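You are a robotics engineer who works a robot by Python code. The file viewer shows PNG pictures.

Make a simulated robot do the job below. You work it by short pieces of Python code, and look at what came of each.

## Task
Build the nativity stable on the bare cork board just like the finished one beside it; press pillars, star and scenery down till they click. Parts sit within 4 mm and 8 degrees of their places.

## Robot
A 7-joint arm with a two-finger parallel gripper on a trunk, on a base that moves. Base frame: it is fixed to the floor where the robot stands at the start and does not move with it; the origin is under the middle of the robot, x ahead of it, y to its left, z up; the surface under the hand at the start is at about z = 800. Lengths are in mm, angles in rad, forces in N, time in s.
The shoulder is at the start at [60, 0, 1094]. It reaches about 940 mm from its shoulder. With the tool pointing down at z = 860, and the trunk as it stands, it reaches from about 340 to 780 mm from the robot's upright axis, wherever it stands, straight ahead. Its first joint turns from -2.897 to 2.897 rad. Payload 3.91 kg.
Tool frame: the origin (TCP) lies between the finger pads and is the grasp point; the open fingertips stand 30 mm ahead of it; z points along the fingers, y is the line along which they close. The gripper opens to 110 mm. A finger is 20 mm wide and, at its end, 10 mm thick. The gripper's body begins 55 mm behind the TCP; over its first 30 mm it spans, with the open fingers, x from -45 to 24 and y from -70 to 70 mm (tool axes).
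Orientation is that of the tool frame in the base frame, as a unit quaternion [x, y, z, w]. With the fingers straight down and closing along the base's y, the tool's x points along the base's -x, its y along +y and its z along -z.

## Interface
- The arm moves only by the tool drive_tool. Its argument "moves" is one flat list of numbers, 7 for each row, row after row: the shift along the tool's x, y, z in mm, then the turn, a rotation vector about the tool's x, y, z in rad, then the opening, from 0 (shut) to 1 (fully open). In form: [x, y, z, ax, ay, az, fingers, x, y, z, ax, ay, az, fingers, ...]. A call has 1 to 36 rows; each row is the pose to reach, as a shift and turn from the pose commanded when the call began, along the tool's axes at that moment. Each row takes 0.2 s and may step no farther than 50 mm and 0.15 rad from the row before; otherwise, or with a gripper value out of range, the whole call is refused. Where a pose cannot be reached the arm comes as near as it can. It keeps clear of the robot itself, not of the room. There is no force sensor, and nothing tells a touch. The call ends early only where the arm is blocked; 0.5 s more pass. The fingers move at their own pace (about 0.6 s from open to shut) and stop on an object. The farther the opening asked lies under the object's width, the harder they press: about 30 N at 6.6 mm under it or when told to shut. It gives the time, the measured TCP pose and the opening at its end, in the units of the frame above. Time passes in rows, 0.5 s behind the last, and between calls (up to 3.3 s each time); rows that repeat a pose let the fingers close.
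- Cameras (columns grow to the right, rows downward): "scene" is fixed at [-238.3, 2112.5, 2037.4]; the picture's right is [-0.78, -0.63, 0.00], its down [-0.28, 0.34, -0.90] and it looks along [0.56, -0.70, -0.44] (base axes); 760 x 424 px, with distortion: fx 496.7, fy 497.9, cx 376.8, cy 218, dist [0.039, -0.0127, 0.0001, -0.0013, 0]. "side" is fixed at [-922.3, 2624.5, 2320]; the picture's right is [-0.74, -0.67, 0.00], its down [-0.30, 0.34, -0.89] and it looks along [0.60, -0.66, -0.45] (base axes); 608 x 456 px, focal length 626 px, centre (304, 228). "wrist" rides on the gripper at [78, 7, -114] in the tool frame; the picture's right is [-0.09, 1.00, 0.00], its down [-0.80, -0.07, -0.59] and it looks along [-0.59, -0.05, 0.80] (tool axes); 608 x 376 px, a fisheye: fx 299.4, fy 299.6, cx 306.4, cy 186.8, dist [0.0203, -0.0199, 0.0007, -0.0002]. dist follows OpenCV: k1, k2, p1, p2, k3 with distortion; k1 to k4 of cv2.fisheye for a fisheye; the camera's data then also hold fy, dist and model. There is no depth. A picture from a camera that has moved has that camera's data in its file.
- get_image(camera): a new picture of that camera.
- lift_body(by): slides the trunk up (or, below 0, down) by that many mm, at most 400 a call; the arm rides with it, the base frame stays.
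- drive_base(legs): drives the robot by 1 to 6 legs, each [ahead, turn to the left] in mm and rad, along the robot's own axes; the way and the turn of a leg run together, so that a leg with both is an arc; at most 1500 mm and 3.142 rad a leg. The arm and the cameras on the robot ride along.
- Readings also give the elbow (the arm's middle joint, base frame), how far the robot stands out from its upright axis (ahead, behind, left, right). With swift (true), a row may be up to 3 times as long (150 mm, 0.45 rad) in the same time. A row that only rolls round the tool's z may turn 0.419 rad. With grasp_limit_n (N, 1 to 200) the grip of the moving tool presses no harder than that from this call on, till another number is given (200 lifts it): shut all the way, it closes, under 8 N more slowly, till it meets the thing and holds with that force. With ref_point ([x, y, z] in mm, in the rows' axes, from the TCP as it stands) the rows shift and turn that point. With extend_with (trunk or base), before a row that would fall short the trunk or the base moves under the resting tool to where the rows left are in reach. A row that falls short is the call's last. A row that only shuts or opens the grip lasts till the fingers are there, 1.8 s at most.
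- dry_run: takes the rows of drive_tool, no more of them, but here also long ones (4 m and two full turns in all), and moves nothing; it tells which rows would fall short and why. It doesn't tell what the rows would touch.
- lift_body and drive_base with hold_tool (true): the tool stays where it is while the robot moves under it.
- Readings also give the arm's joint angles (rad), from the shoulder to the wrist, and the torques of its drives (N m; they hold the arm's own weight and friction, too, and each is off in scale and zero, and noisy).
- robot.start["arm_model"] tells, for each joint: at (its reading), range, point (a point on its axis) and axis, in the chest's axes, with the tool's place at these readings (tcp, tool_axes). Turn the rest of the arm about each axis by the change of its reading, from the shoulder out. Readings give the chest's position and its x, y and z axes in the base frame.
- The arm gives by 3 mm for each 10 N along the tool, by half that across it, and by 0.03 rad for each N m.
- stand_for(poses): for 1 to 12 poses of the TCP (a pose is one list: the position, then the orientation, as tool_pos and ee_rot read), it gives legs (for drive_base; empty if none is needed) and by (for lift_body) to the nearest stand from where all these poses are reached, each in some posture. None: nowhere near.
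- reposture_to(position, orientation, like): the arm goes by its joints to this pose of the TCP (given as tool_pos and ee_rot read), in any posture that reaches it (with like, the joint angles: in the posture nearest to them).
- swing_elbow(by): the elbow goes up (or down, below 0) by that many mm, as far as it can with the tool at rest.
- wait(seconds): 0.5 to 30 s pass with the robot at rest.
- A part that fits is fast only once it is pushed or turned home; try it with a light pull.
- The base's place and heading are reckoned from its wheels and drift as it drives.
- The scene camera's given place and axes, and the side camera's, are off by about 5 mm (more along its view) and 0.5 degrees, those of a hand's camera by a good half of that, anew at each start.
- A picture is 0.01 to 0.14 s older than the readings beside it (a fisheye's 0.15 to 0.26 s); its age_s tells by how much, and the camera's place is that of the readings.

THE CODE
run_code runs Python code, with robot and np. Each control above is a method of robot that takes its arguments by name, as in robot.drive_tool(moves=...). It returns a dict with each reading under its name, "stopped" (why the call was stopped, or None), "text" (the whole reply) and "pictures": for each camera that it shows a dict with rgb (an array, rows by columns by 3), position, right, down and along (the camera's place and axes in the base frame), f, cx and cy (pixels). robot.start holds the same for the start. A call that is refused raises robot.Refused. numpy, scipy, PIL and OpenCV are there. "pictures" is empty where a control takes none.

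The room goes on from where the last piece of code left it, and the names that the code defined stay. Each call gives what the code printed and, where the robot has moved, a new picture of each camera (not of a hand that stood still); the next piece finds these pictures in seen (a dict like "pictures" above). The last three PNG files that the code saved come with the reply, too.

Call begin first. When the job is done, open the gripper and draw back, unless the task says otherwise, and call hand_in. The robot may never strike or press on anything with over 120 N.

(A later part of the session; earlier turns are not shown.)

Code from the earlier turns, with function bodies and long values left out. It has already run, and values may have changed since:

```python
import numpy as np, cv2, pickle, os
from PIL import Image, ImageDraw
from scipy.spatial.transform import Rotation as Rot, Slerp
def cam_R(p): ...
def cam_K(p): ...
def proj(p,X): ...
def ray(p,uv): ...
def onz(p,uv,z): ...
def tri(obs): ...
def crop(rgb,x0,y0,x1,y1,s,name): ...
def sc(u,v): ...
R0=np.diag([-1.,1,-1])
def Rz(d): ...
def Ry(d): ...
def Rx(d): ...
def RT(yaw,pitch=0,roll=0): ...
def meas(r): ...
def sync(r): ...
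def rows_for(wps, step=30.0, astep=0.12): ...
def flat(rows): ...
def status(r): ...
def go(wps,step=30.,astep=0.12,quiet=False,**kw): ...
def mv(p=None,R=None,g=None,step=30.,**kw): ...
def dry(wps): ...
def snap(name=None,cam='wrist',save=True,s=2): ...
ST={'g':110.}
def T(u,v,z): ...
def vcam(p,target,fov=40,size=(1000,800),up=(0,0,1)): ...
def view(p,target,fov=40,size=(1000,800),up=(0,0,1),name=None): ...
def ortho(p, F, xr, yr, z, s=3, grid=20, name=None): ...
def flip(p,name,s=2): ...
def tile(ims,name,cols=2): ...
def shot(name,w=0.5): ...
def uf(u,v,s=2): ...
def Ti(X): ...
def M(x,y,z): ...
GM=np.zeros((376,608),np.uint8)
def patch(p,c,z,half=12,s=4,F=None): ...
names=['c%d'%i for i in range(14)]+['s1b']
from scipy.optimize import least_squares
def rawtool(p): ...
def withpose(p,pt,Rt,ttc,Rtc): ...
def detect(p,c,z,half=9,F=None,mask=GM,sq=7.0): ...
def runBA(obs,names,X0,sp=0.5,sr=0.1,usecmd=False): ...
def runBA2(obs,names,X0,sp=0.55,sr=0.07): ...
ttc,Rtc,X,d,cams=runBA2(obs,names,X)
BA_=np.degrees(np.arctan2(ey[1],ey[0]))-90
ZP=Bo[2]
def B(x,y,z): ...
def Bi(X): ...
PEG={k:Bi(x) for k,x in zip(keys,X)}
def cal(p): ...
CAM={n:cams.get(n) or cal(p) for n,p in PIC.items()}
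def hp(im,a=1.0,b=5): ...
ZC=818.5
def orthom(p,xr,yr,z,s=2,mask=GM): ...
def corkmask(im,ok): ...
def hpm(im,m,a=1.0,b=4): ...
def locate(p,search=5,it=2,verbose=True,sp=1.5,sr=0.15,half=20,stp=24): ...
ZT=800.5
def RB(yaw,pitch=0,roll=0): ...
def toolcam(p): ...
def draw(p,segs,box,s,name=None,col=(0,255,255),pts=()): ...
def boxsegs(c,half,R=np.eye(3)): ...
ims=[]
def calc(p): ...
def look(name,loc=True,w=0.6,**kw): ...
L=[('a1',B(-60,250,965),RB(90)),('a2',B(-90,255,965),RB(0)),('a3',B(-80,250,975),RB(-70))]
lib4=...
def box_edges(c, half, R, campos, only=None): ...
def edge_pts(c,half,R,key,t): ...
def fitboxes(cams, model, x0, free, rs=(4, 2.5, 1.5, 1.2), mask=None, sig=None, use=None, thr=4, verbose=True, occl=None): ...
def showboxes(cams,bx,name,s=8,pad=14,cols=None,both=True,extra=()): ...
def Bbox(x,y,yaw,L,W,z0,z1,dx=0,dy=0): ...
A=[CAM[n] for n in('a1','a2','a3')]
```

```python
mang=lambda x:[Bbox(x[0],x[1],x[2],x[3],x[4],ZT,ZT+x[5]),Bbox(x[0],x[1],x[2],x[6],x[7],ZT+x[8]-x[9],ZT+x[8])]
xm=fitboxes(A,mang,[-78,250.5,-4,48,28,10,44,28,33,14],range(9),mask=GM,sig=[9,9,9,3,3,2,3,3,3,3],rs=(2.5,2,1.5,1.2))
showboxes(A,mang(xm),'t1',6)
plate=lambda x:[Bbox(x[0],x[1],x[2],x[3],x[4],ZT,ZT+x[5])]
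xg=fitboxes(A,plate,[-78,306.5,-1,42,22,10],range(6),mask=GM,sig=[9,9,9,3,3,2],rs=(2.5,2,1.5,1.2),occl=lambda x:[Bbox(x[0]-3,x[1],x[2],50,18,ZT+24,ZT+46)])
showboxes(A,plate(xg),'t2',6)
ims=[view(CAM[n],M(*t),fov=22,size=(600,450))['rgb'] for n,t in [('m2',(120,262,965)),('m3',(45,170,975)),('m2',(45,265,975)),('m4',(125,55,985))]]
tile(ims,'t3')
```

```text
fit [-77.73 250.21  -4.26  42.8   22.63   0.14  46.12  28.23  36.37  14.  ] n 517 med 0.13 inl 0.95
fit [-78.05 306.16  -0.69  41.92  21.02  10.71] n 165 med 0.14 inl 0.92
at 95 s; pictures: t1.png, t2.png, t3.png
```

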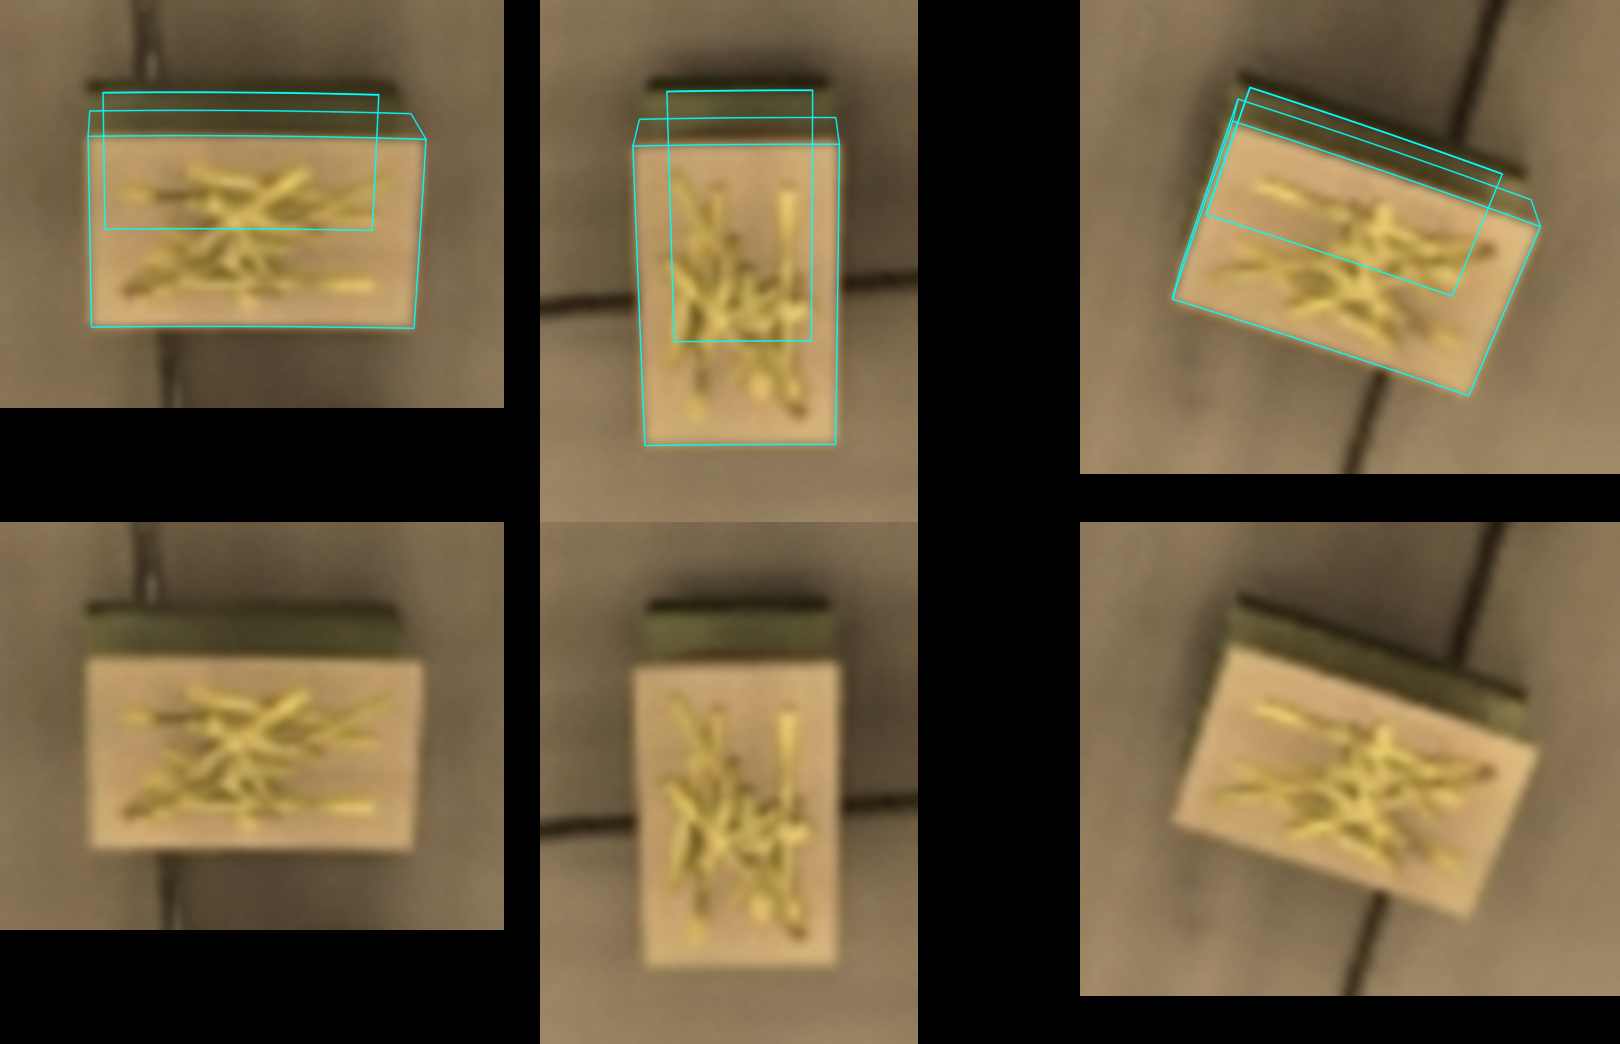

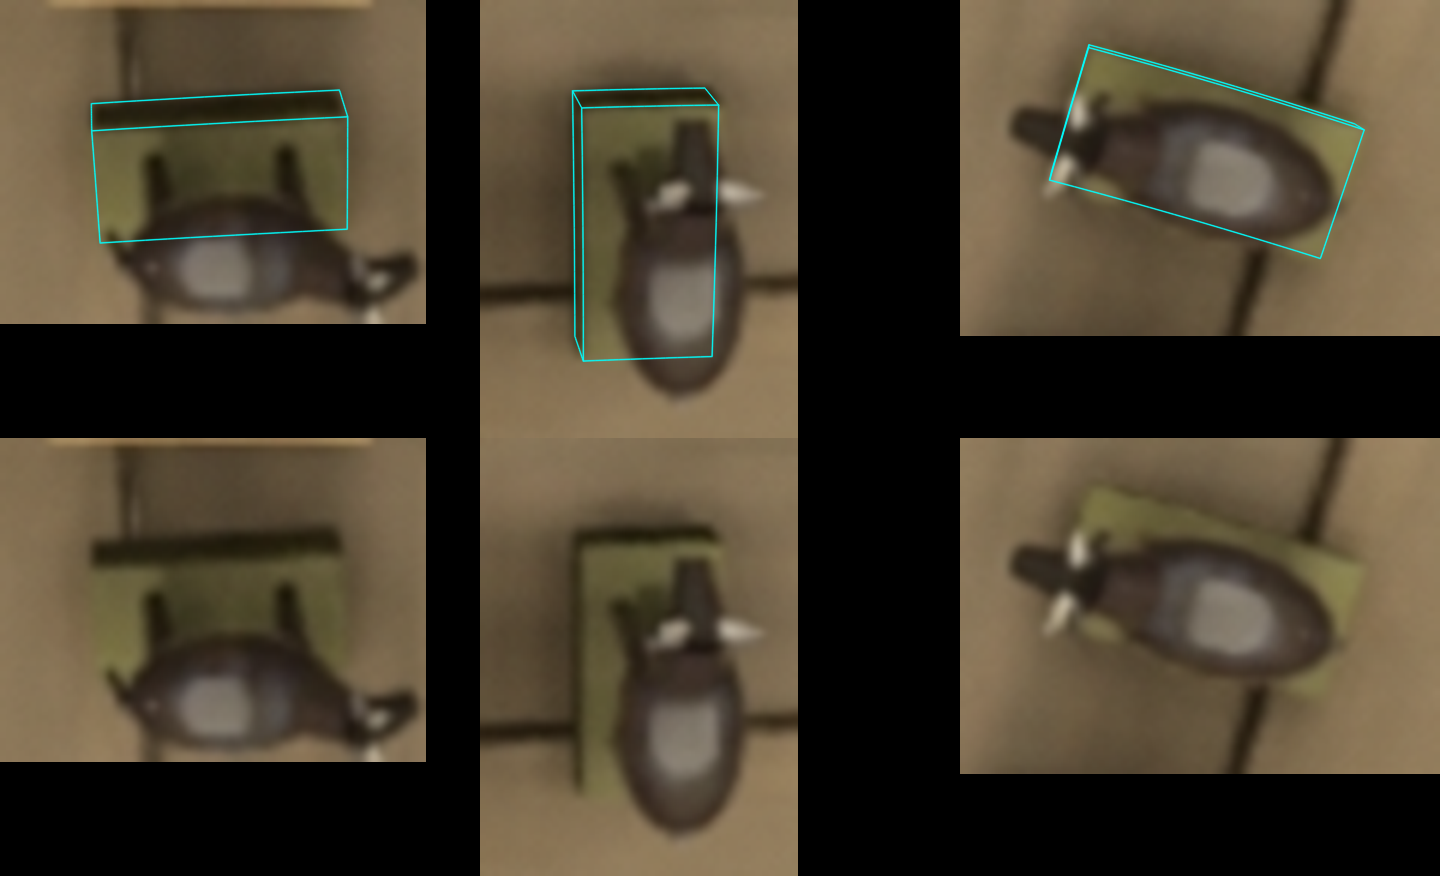

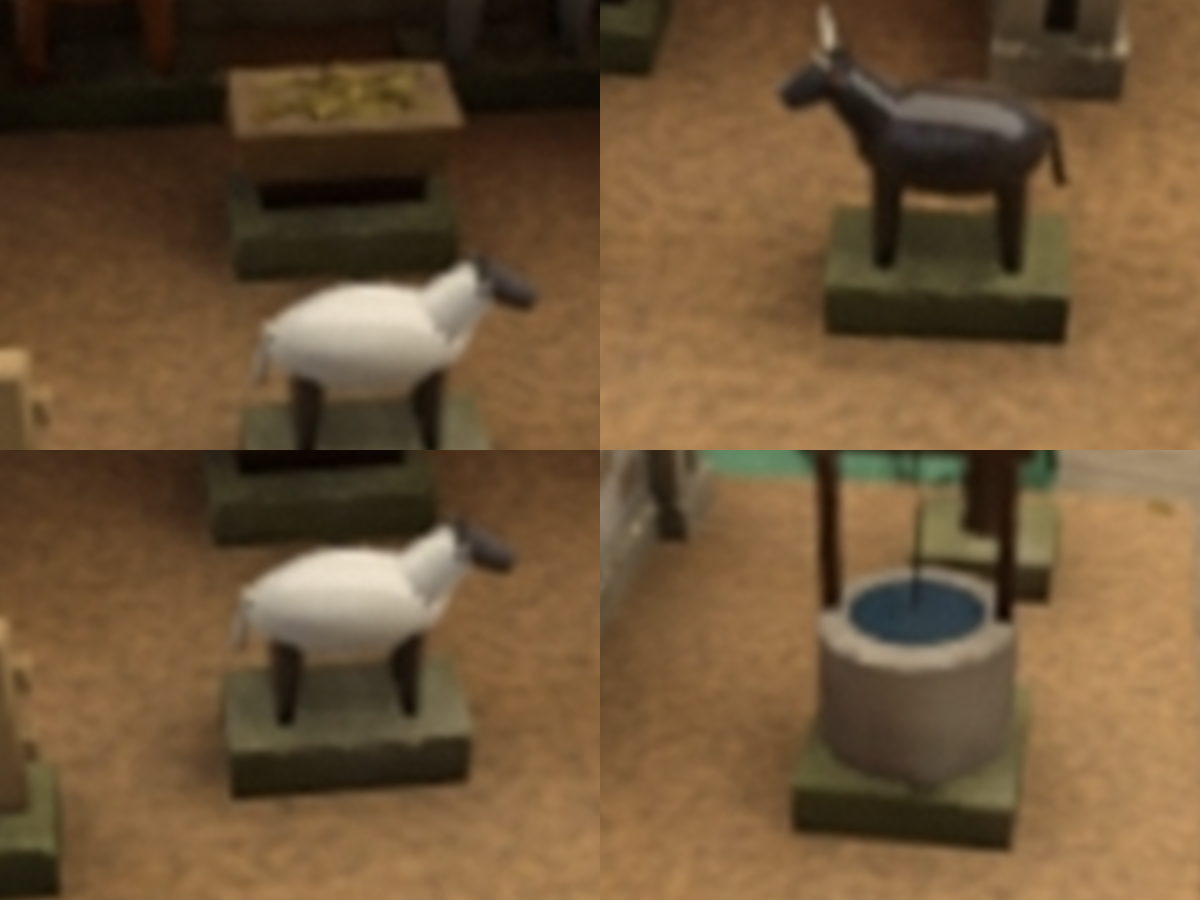

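```python
xm=fitboxes(A,mang,[-77.7,250.2,-4.2,48,28,11,46,28,36.3,1],[0,1,2,3,4,6,7,8],mask=GM,sig=[9,9,9,1,1,2,3,3,3,3],rs=(1.5,1.2))
# bare board outline
bb=lambda x:[Bbox(x[0],x[1],x[2],x[3],x[4],ZT,ZC)]
xb=fitboxes([CAM[n] for n in names],bb,[-47,-47,0,280,420],range(5),mask=GM,rs=(4,2,1.5))
MC=[CAM[n] for n in('m2','m3','m4','m5','m6','s3','s2')]
c0=Bi(M(140,210,0))
mb=lambda x:[Bbox(x[0],x[1],x[2],xb[3],xb[4],x[3]-18,x[3])]
for uv,uv2 in [((697,510),(936,456)),((318,521),(101,491))]: pass
n1=tri([(CAM['m4'],uf(697,510)),(CAM['m3'],uf(936,456)),(CAM['m2'],uf(1113,396))]);n2=tri([(CAM['m2'],uf(318,521)),(CAM['m3'],uf(101,491))]);n3=tri([(CAM['m4'],uf(684,217)),(CAM['m5'],uf(872,450))])
print([(Bi(n[0]),n[1]) for n in(n1,n2,n3)])
a,b,c=[Bi(n[0]) for n in(n1,n2,n3)];cc=(b+c)/2
xmb=fitboxes(MC,mb,[cc[0],cc[1],np.degrees(np.arctan2(*(b-a)[[1,0]]))-90,a[2]],range(4),mask=GM,rs=(4,2,1.5))
def MB(x,y,z): # model point for a board-frame point
    return B(xmb[0],xmb[1],z-ZC+xmb[3])+Rz(BA_+xmb[2])@np.array([x-xb[0],y-xb[1],0.])
def MBi(X):
    d=(np.asarray(X)-MB(0,0,0))@Rz(BA_+xmb[2]);return d
ims=[ortho(CAM[n],MB,(-80,-34),(-30,30),ZC+36,8,0) for n in('m2','m3','m4','m5')]
def Fm(x,y,z): return B(xm[0],xm[1],z)+Rz(BA_+xm[2]-90)@np.array([x,y,0.])
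ims+=[ortho(CAM[n],Fm,(-23,23),(-30,30),ZT+36,8,0) for n in('a1','a2')]
tile([np.clip(i.astype(float)*(1.8 if k<4 else 1),0,255).astype(np.uint8) for k,i in enumerate(ims)],'t1',3)
tile([ortho(CAM[n],MB,(-190,100),(-260,170),ZC+11,2) for n in('m2','m3','m4','m6')],'t2',2)
```

```text
fit [-77.82 250.18  -4.22  47.98  27.63  11.    46.22  28.09  36.59   1.  ] n 671 med 0.14 inl 0.96
fit [-44.94 -49.89   0.   276.09 416.09] n 5511 med 0.13 inl 0.97
[(array([104.18, 199.69, 957.9 ]), [0.56, 1.37, 1.13]), (array([-20.95, 580.54, 959.11]), [0.29, 0.24]), (array([350.41, 278.71, 959.22]), [0.31, 0.39])]
fit [163.61 428.06  18.04 957.07] n 2679 med 0.39 inl 0.59
at 95 s; pictures: t1.png, t2.png
```

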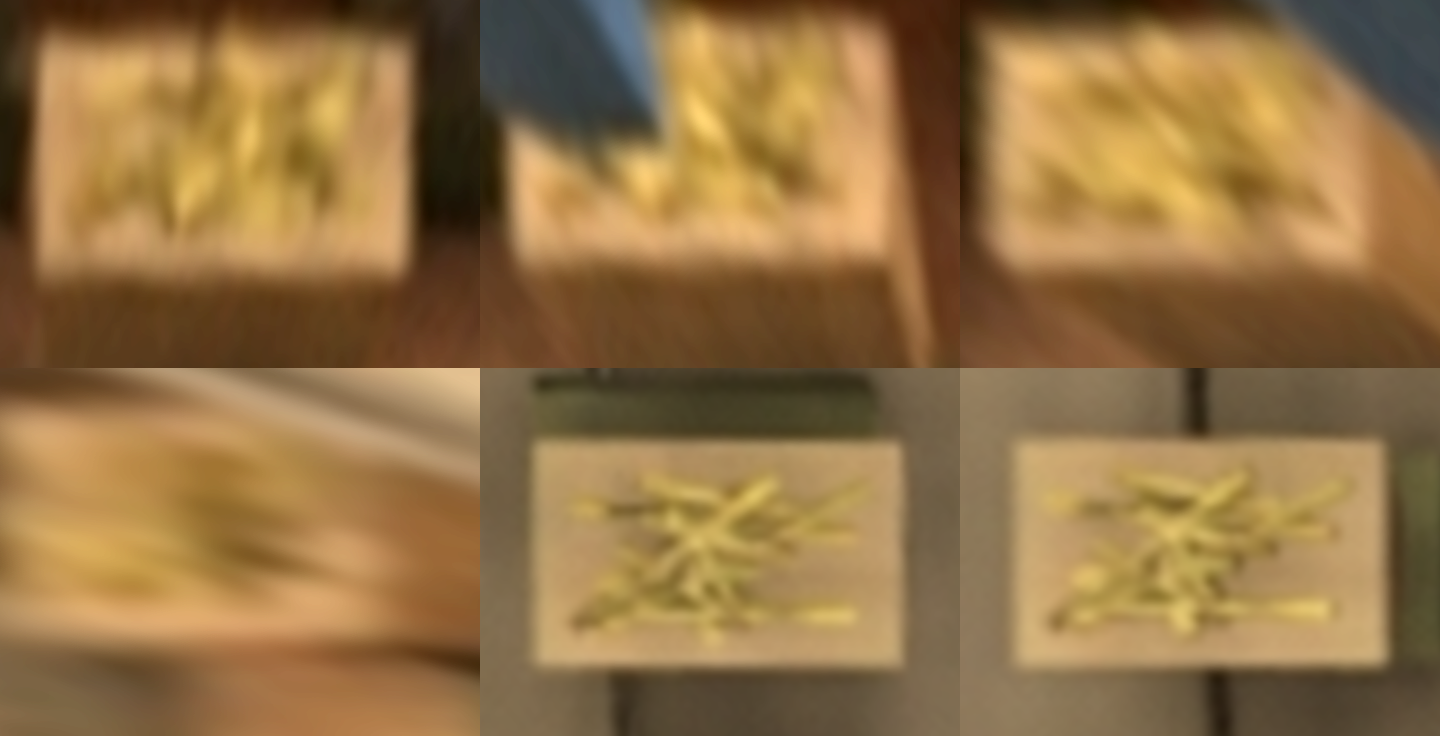

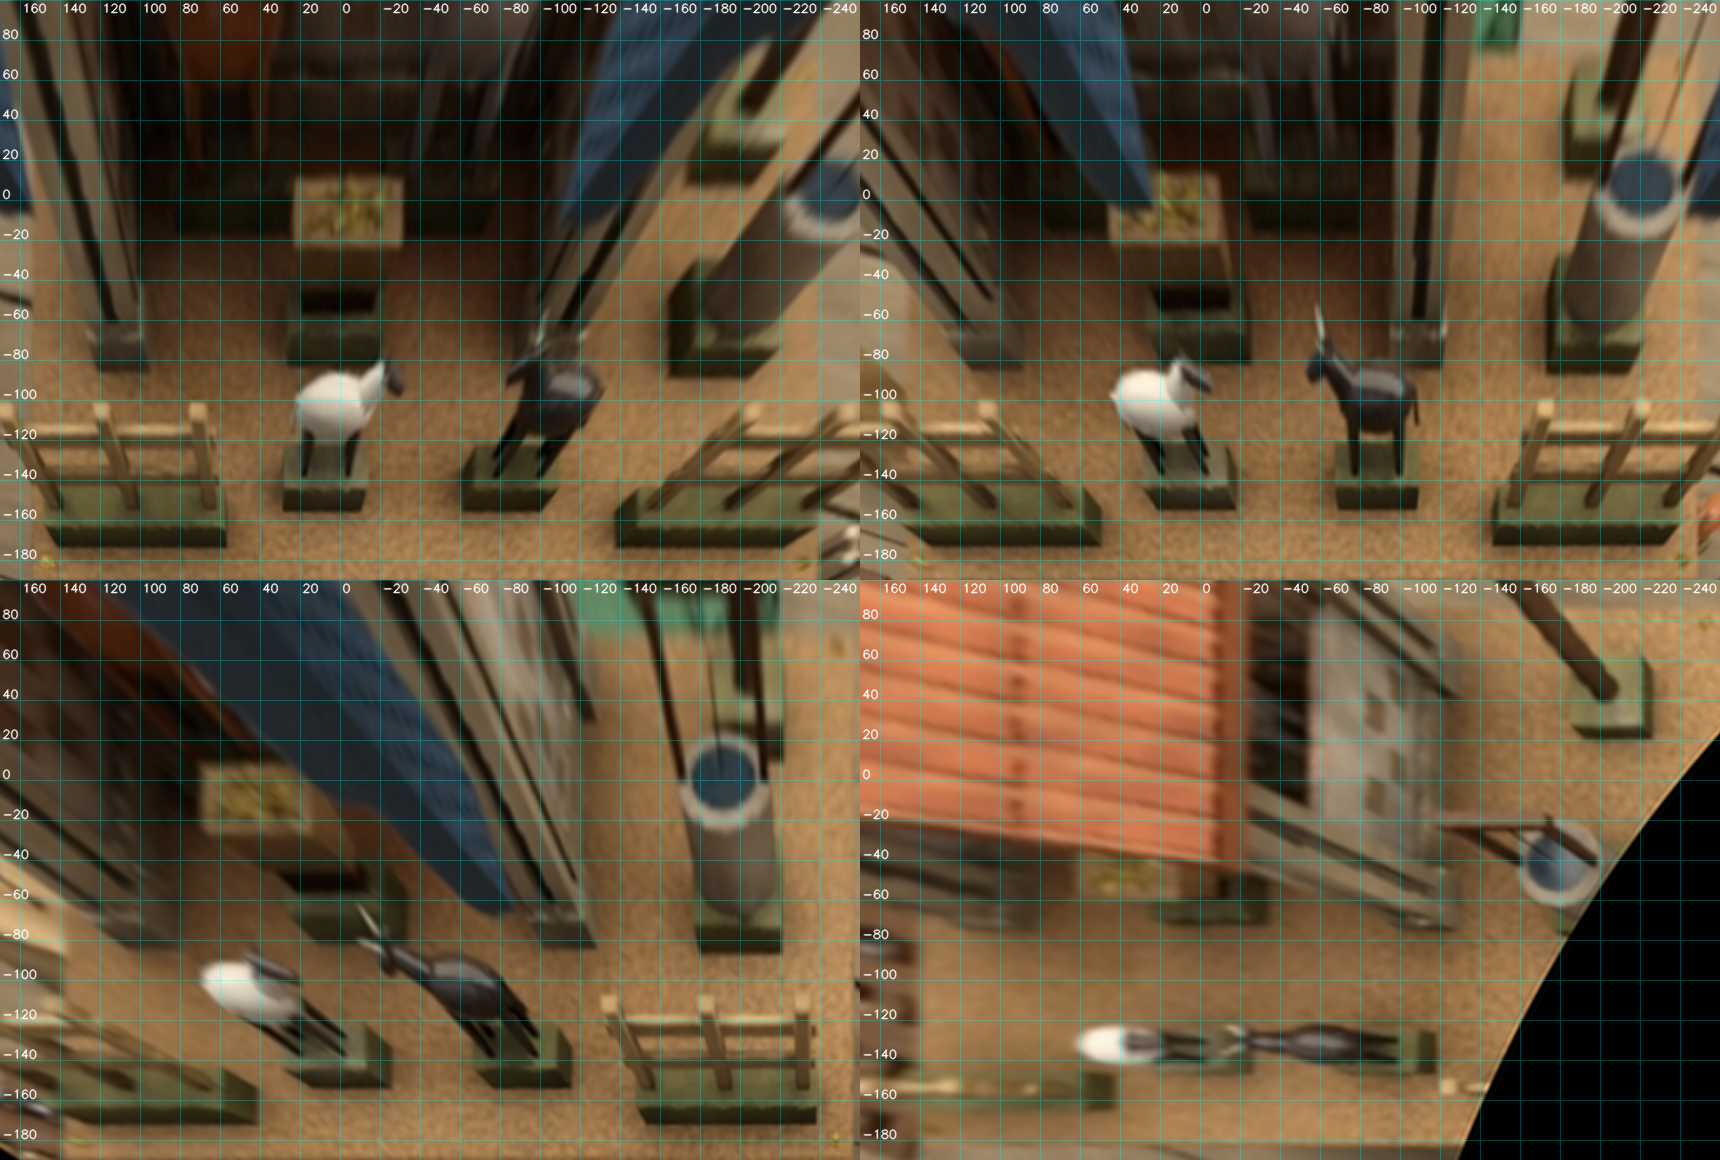

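```python
def nail(c):
    o=[]
    for n in names:
        im,Xg,Yg,m=patch(CAM[n],c,ZC+.5,6,4,B);mi=np.round(m).astype(int)
        if mi.min()<2 or mi[...,0].max()>605 or mi[...,1].max()>373 or GM[mi[...,1],mi[...,0]].any(): continue
        f=im.astype(float);s=f[...,1]/(f[...,2]+1);w=np.clip(s-np.median(s)-.1,0,9)
        if w.sum()>0:o.append(((w*Xg).sum()/w.sum(),(w*Yg).sum()/w.sum()))
    return np.median(o,0)
NL=[nail(c) for c in[(-175,-250),(-175,150),(85,-250),(85,150)]];print(NL)
src=np.array(NL[:3]);dst=np.array([Bi(n[0])[:2] for n in(n1,n2,n3)])
f=lambda x:((src-xb[:2])@Rz(x[2])[:2,:2].T+x[:2]-dst).ravel()
s=least_squares(f,xmb[:3]);print(s.x,s.fun);xmb=np.array([*s.x,958.3])
def Mplate(x):
    return [(MB(x[0],x[1],ZC+x[5]/2),np.array([x[3]/2,x[4]/2,x[5]/2]),Rz(BA_+xmb[2]+x[2]))]
for k,L_,W_ in [('manger',48,28),('sheep',42,21),('goat',42,21),('fenceL',88,18),('fenceR',88,18),('well',42,42),('palm',32,32),('PFL',26,26),('PFR',26,26)]:
    x=fitboxes(MC[:5],Mplate,[*PEG[k][:2],90,L_,W_,11],range(5),mask=GM,rs=(3,2,1.5),verbose=False,sig=[9,9,5,3,3,1]);print(k,x,x[:2]-PEG[k][:2])
```

```text
[array([-175.04, -249.59]), array([-175.13,  149.76]), array([  84.68, -249.14]), array([ 84.69, 149.62])]
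[165.54 429.59  17.93] [-0.96 -0.15  1.18 -1.06 -0.22  1.21]
manger [-59.97   0.8   90.67  48.63  22.35  11.  ] [-3.05  0.74]
sheep [-136.73    6.05   89.8    42.34   22.29   11.  ] [0.02 1.19]
goat [-136.59  -89.09   89.95   42.37   22.13   11.  ] [0.21 0.92]
fenceL [-156.85  101.17   89.96   90.1    20.34   11.  ] [-0.06  1.3 ]
fenceR [-156.67 -194.28   90.19   90.12   19.16   11.  ] [-0.06  0.67]
well [ -54.42 -198.91   89.75   42.86   44.65   11.  ] [0.4  0.91]
palm [  42.94 -204.15   90.64   35.24   35.99   11.  ] [-0.14  0.8 ]
PFL [-60.51 110.78  88.85  27.7   28.25  11.  ] [-0.51  0.87]
PFR [ -60.07 -109.21   89.72   27.67   28.05   11.  ] [-0.11  0.59]
at 95 s; pictures: none, as the robot has not moved
```

```python
def cur(): return Bi(ST['p'])
def up(z=1000,step=20):
    p=ST['p'].copy();p[2]=z;return (p,None,None,step)
def zoom(p,name,box=(206,30,406,230),s=4,segs=()):
    return draw(p,list(segs),box,s,name)
def bsegs(p,bx):
    return [tuple(edge_pts(c,h,R,key,np.array([-1.,1]))) for c,h,R in bx for key in box_edges(c,h,R,p['position'])]
ZG=ZT+33
go([(B(xm[0],xm[1],975),RB(xm[2]),None),(B(xm[0],xm[1],890),None,40)])
p=look('a4')
x=fitboxes([p],mang,xm,[0,1,2],rs=(3,1.5))
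mv(B(xm[0],xm[1],ZG),step=8)
p=look('a5');zoom(p,'t1',segs=bsegs(p,mang(xm)));print(Bi(p['pt']))
```

```text
t 98.0 pos [246.9 549.2 886.9] err [ 2.12  1.24 -3.1 ] rot [-0.08 -0.24 -0.06] open 40.6 stopped None
locate n 133 inl 127 med px 0.09 corr [ 0.74  0.16 -0.46  0.15  0.1   0.01]
fit [-77.9  250.32  -4.22  47.98  27.63  11.    46.22  28.09  36.59   1.  ] n 252 med 0.18 inl 0.94
t 100.6 pos [244.5 549.3 832.5] err [-0.28  1.34 -1.  ] rot [-0.08 -0.24 -0.06] open 40.6 stopped None
locate n 78 inl 71 med px 0.12 corr [ 0.08 -0.54 -0.49  0.14  0.03 -0.02]
[-77.63 250.32 832.45]
at 101 s; pictures: scene, wrist, side, t1.png
```

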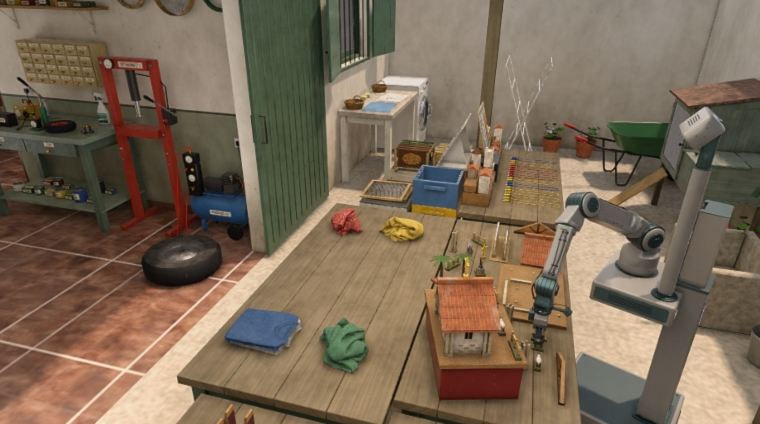

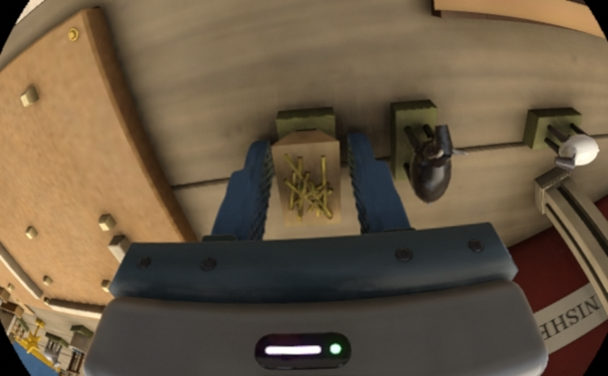

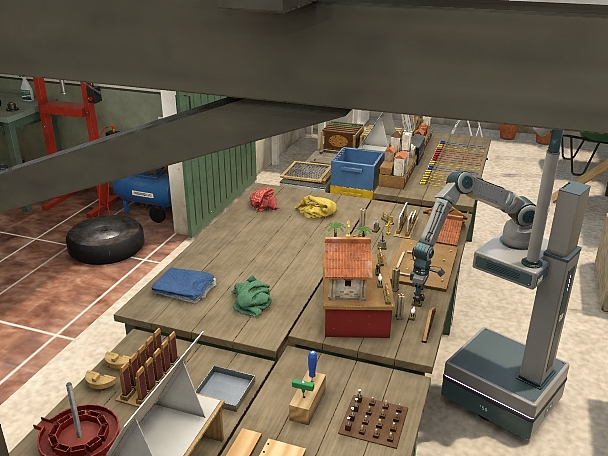

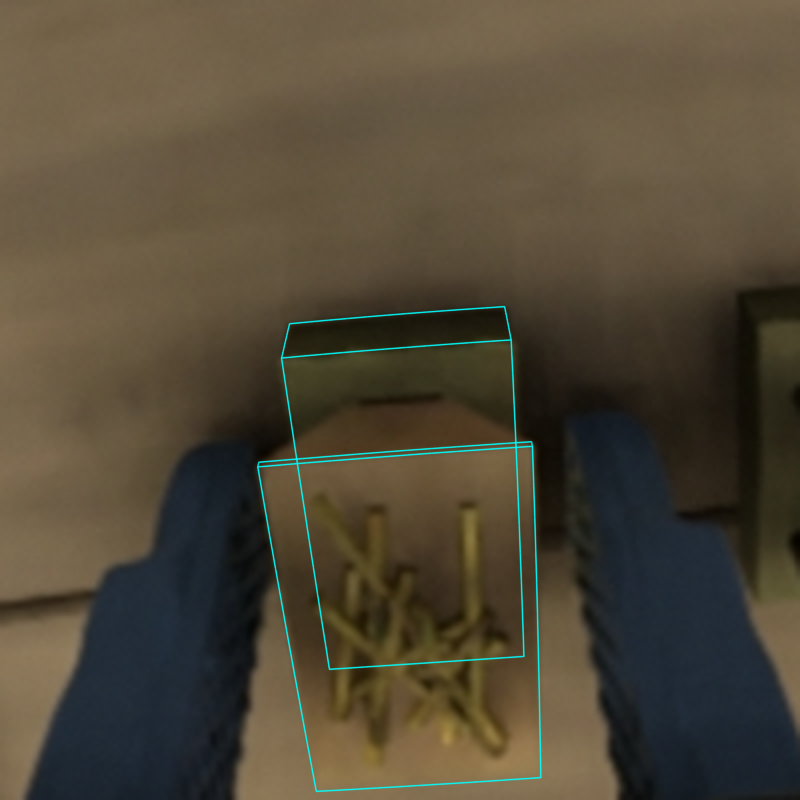

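```python
def pb(L,W,z0,z1,dx=0,dy=0): return (np.array([dx,dy,(z0+z1)/2.]),np.array([L/2,W/2,(z1-z0)/2.]),np.eye(3))
def placed(part,o,R): return [(o+R@c,h,R@Rb) for c,h,Rb in part]
def hand_R(x,Rn=None): return Rot.from_rotvec(np.radians(x[3:6])).as_matrix()@(R0 if Rn is None else Rn)
def fingers(op):
    o=op/2+.8
    return [(np.array([0,s*(o+4.5),14.]),np.array([11,5.5,16.5]),np.eye(3)) for s in(-1,1)]+[(np.array([0,s*(o+7.5),-35.]),np.array([11.5,8.5,35]),np.eye(3)) for s in(-1,1)]+[(np.array([-10,0,-75.]),np.array([36,75,22]),np.eye(3))]
def inhand(p,part,x0,free=range(6),sig=(2,2,.4,.7,.7,2),Rn=None,name='t1',rs=(3,2,1.5,1.2),s=6,**kw):
    tc=toolcam(p);m=lambda x:placed(part,x[:3],hand_R(x,Rn))
    x=fitboxes([tc],m,x0,free,sig=sig,rs=rs,occl=lambda x:fingers(p['opening']),**kw)
    if name: showboxes([tc],m(x),name,s,cols=2)
    return x
def partpose(p,h,Rn=None):
    o=p['pt']+p['Rt']@h[:3];R=p['Rt']@hand_R(h,Rn)
    return o,R
def rep(p,h,tgt,yaw,Rn=None):
    o,R=partpose(p,h,Rn);e=Bi(o)-np.asarray(tgt);er=np.degrees(Rot.from_matrix(Rz(-BA_)@R@Rz(-yaw)).as_rotvec())
    print('part err',e,'rot',er,'| tool true-cmd',(p['pt']-p['cmd_p'])@Rz(BA_));return e,er
def tool_for(h,tgt,yaw,Rn=None):
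    Rt=Rz(BA_+yaw)@hand_R(h,Rn).T
    return B(*tgt)-Rt@h[:3],Rt
def correct(p,h,tgt,yaw,Rn=None,dz=True,rot=True):
    # move so that the held part comes to tgt
    pt,Rt=tool_for(h,tgt,yaw,Rn)
    if not rot: Rt=p['Rt'];pt=B(*tgt)-Rt@h[:3]
    d=pt-p['pt']
    if not dz: d[2]=0
    return (ST['p']+d,Rt@p['Rt'].T@ST['R'],None)
def grip(g=0,**kw):
    return go([(None,None,g),(None,None,g)],**kw)
MANGER=[pb(48,27.8,0,11),pb(46.2,28.1,35.6,36.6)]
grip(0)
p=look('a6');h=inhand(p,MANGER,[0,0,32,0,0,0],name=None)
go([up(860,8),up(960,25),(B(-57,0,960),RB(90),None),(B(-57,0,ZP+32+12),None,None,20)])
p=look('a7');h=inhand(p,MANGER,h);rep(p,h,(*PEG['manger'][:2],ZC),90)
```

```text
t 101.9 pos [244.6 549.8 832.7] err [-0.18  1.84 -0.8 ] rot [-0.08 -0.24 -0.06] open 27.5 stopped None
locate n 80 inl 70 med px 0.11 corr [ 0.03  0.36  0.49  0.08 -0.02  0.02]
fit [ 0.43  0.23 31.8  -0.07  0.33 -0.39] n 234 med 0.23 inl 0.75
t 108.4 pos [359.1 326.9 869.9] err [-0.55  2.15 -0.53] rot [0.   0.   0.12] open 27.5 stopped None
locate n 147 inl 144 med px 0.12 corr [ 0.48  1.11 -0.12  0.11  0.11 -0.08]
fit [ 0.59  0.12 31.75  0.16  0.15 -0.48] n 230 med 0.17 inl 0.85
part err [ 1.33  0.69 19.84] rot [-0.05 -0.09  0.51] | tool true-cmd [ 1.57  1.28 -0.33]
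at 109 s; pictures: scene, wrist, side, t1.png
```

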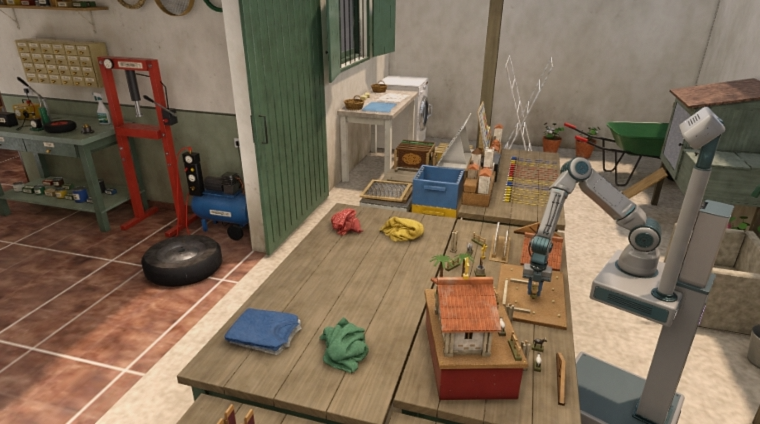

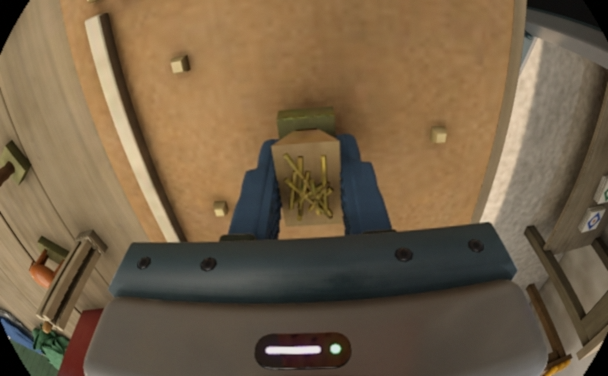

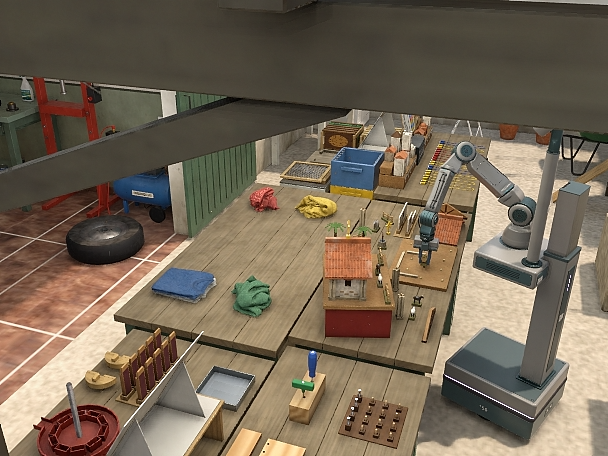

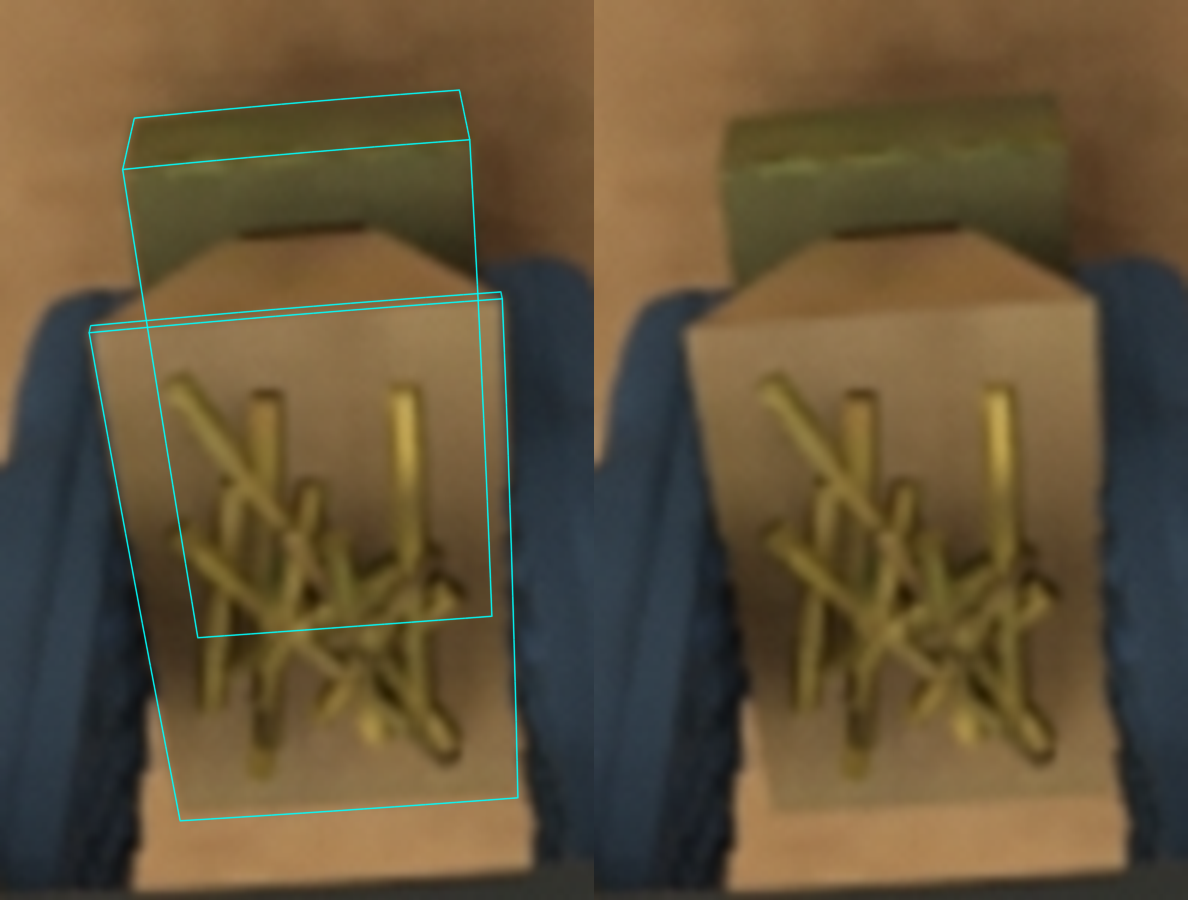

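```python
CNT=[0]
def lk(**kw):
    CNT[0]+=1;return look('k%d'%CNT[0],verbose=False,w=.5,**kw)
def dz(d,step=2,**kw):
    return mv(ST['p']+[0,0,d],step=step,quiet=True,**kw)
def align(h,tgt,yaw,hov,Rn=None,tol=.3,n=4,p=None):
    t=(tgt[0],tgt[1],tgt[2]+hov)
    p=p or lk()
    for i in range(n):
        go([correct(p,h,t,yaw,Rn)],step=6,quiet=True);p=lk();e,er=rep(p,h,tgt,yaw,Rn)
        if np.hypot(e[0],e[1])<tol and np.abs(er).max()<.4: break
    return p
tg=(*PEG['manger'][:2],ZC)
p=align(h,tg,90,10,p=p)
for d in (-3,-2,-2,-2):
    dz(d);p=lk();e,er=rep(p,h,tg,90);print('   cmd part z',Bi(ST['p'])[2]-h[2]-ZC,ST['last']['joint torques'])
h2=inhand(p,MANGER,h)
```

```text
part err [-0.78 -1.02 10.31] rot [-0.07 -0.1  -0.03] | tool true-cmd [ 0.73  0.3  -0.02]
part err [ 0.32 -0.59 10.09] rot [-0.06 -0.11 -0.04] | tool true-cmd [ 0.99 -0.25  0.07]
part err [0.1  0.44 9.87] rot [-0.06 -0.1  -0.03] | tool true-cmd [ 1.04  0.22 -0.07]
part err [-0.23  0.22  9.51] rot [ 0.42  0.06 -0.02] | tool true-cmd [ 0.85  0.21 -0.56]
part err [-0.42  0.15  6.6 ] rot [ 0.43  0.07 -0.01] | tool true-cmd [ 0.67  0.13 -0.46]
   cmd part z 7.065970093521173 [0.87, -27.45, 8.54, -2.52, -0.29, -0.03, -0.12]
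part err [ 0.07 -0.59  5.11] rot [ 0.42  0.07 -0.02] | tool true-cmd [ 1.15 -0.6   0.04]
   cmd part z 5.065970093521173 [0.78, -27.04, 8.66, -2.37, -0.32, -0.03, -0.18]
part err [ 0.14 -0.4   2.82] rot [ 0.43  0.05 -0.03] | tool true-cmd [ 1.21 -0.41 -0.24]
   cmd part z 3.065970093521173 [0.7, -27.29, 8.26, -2.24, -0.38, 0.04, -0.11]
part err [-0.15 -0.07  0.08] rot [ 0.21 -0.09 -0.  ] | tool true-cmd [ 0.84  0.03 -0.99]
   cmd part z 1.0659700935211731 [1.45, -28.9, 6.81, -2.7, -0.57, 0.29, -0.1]
fit [ 0.53  0.21 31.58  0.07 -0.01 -0.31] n 237 med 0.22 inl 0.76
at 118 s; pictures: scene, wrist, side, t1.png
```

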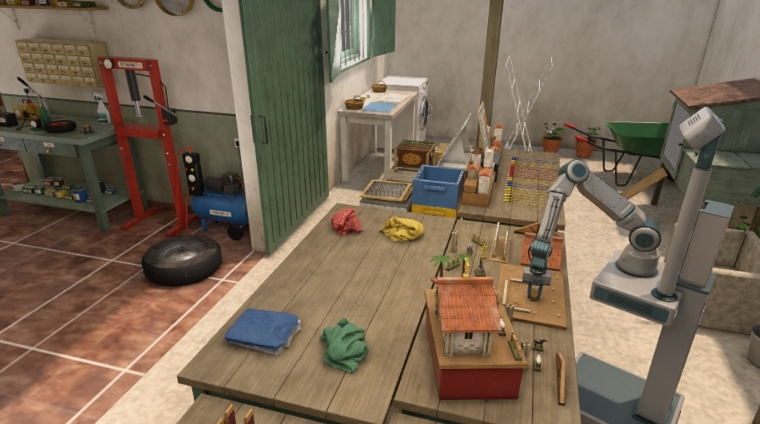

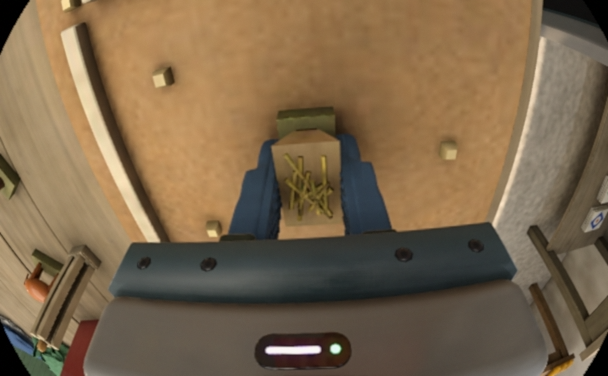

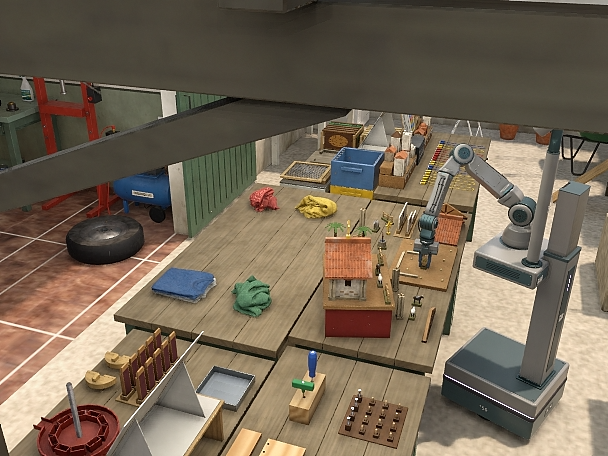

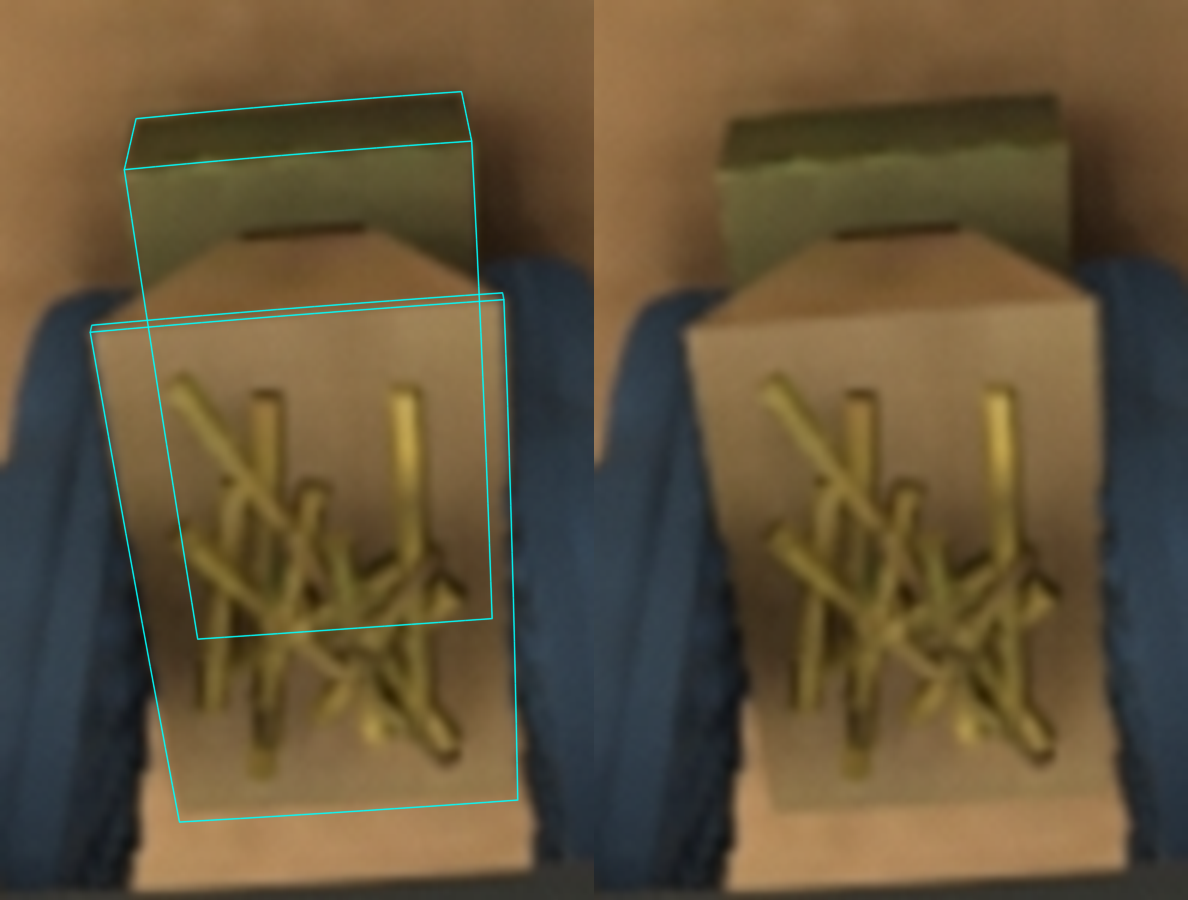

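```python
def log(h,tg,yaw,Rn=None):
    p=lk();e,er=rep(p,h,tg,yaw,Rn)
    print('   cmd part z %.2f'%(Bi(ST['p']+ST['R']@h[:3])[2]-tg[2]),ST['last']['joint torques']);return p,e
for d in (-3,-3,5,2):
    dz(d);p,e=log(h,tg,90)
h2=inhand(p,MANGER,h,name=None)
```

```text
part err [-0.15 -0.07  0.06] rot [ 0.2  -0.05  0.  ] | tool true-cmd [0.86 0.04 2.  ]
   cmd part z -1.93 [1.13, -23.77, 6.81, -1.11, -0.03, 0.33, -0.16]
part err [-0.17 -0.07  0.05] rot [ 0.2  -0.06  0.01] | tool true-cmd [0.84 0.04 4.99]
   cmd part z -4.93 [1.26, -20.49, 4.63, -0.23, -0.37, 0.24, -0.13]
part err [-0.15 -0.07  0.05] rot [ 0.21 -0.02  0.  ] | tool true-cmd [ 0.88  0.04 -0.01]
   cmd part z 0.07 [1.94, -25.99, 6.73, -2.38, -0.66, 0.26, -0.11]
part err [-0.17 -0.08  0.07] rot [0.22 0.01 0.03] | tool true-cmd [ 0.88  0.02 -2.  ]
   cmd part z 2.07 [1.39, -29.9, 6.96, -3.03, -0.71, 0.2, -0.07]
fit [ 0.58  0.1  31.48  0.29  0.   -0.14] n 237 med 0.18 inl 0.78
at 122 s; pictures: scene, wrist, side
```

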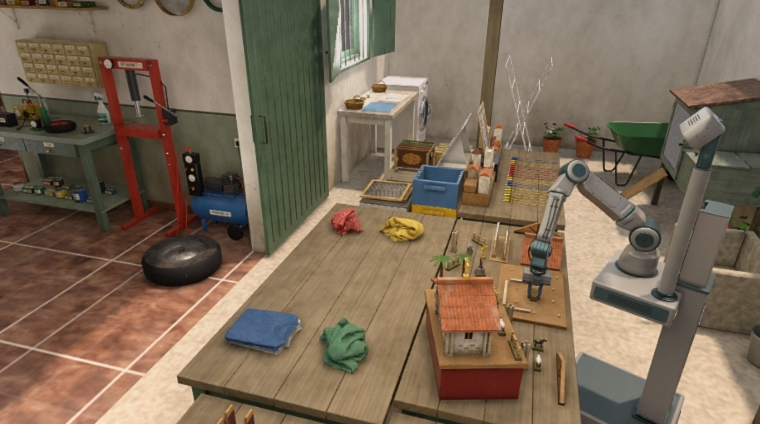

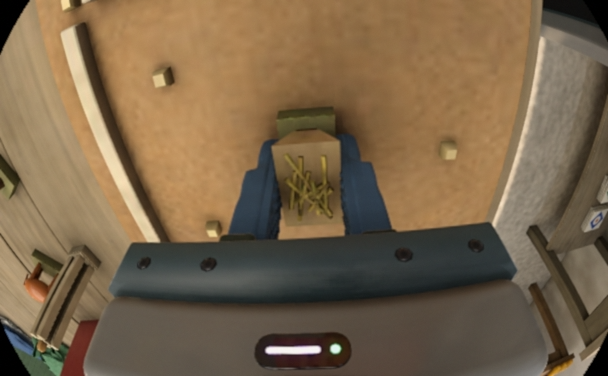

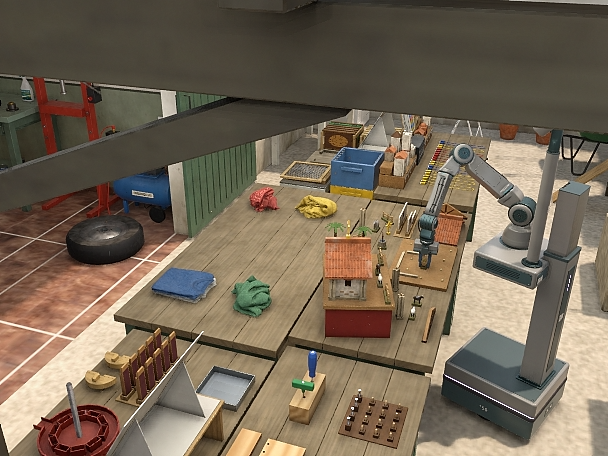

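```python
dz(-4);dz(2)
def release(op,z=900):
    go([(None,None,op),(None,None,op)],quiet=True);go([up(ST['p'][2]+16,4),up(z,20)],quiet=True)
release(42,960)
def Wmodel(part,z0=None):
    return lambda x:placed(part,B(x[0],x[1],ZT if z0 is None else z0),Rz(BA_+x[2]))
def approach(part,x,op,ztravel=975,zh=895,zg=ZT+33,flipyaw=0,occl=None,refit=True,off=(0,0)):
    def P_(x,z): return B(x[0],x[1],z)+Rz(BA_+x[2])@np.array([off[0],off[1],0.])
    go([up(max(ztravel,ST['p'][2]),25),(P_(x,ztravel),RB(x[2]+flipyaw),None),(P_(x,zh),None,op,20)],quiet=True)
    p=lk()
    if refit: x=fitboxes([p],Wmodel(part),x[:3],[0,1,2],rs=(4,2.5,1.5),occl=(lambda x:Wmodel(occl)(x)) if occl else None,sig=[3,3,3])
    showboxes([p],Wmodel(part)(x),'t1',6,cols=2)
    d=P_(x,zh)-p['pt'];print('nloc',p.get('nloc'),'offset',d)
    return x,p
def descend(part,x,p,zg,flipyaw=0,off=(0,0)):
    d=p['cmd_p']-p['pt']
    tgt=B(x[0],x[1],zg)+Rz(BA_+x[2])@np.array([off[0],off[1],0.])+d*[1,1,0]
    go([(np.array([tgt[0],tgt[1],ST['p'][2]]),RB(x[2]+flipyaw),None),(tgt,None,None,8)],quiet=True)
    p=lk();Rn=R0@Rz(-flipyaw)
    o=B(x[0],x[1],ZT);h=np.array([*(p['Rt'].T@(o-p['pt'])),0,0,0]);print('pred h',h,'nloc',p.get('nloc'))
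    return h,p
GOAT=[pb(42,21.6,0,11)];GOATB=[pb(56,20,22,48,-3)]
x,p=approach(GOAT,xg[:3],36,occl=GOATB)
h,p=descend(GOAT,x,p,ZG)
h=inhand(p,GOAT,h,[0,1,2,5],name='t2')
```

```text
fit [-78.05 306.16  -0.69] n 3 med 0.00 inl 1.00
nloc 79 offset [-0.25  0.79 -0.01]
pred h [ 1.15 -0.62 33.16  0.    0.    0.  ] nloc 41
fit [ 2.18 -0.41 29.73  0.    0.    0.11] n 149 med 0.15 inl 0.92
at 133 s; pictures: scene, wrist, side, t1.png, t2.png
```

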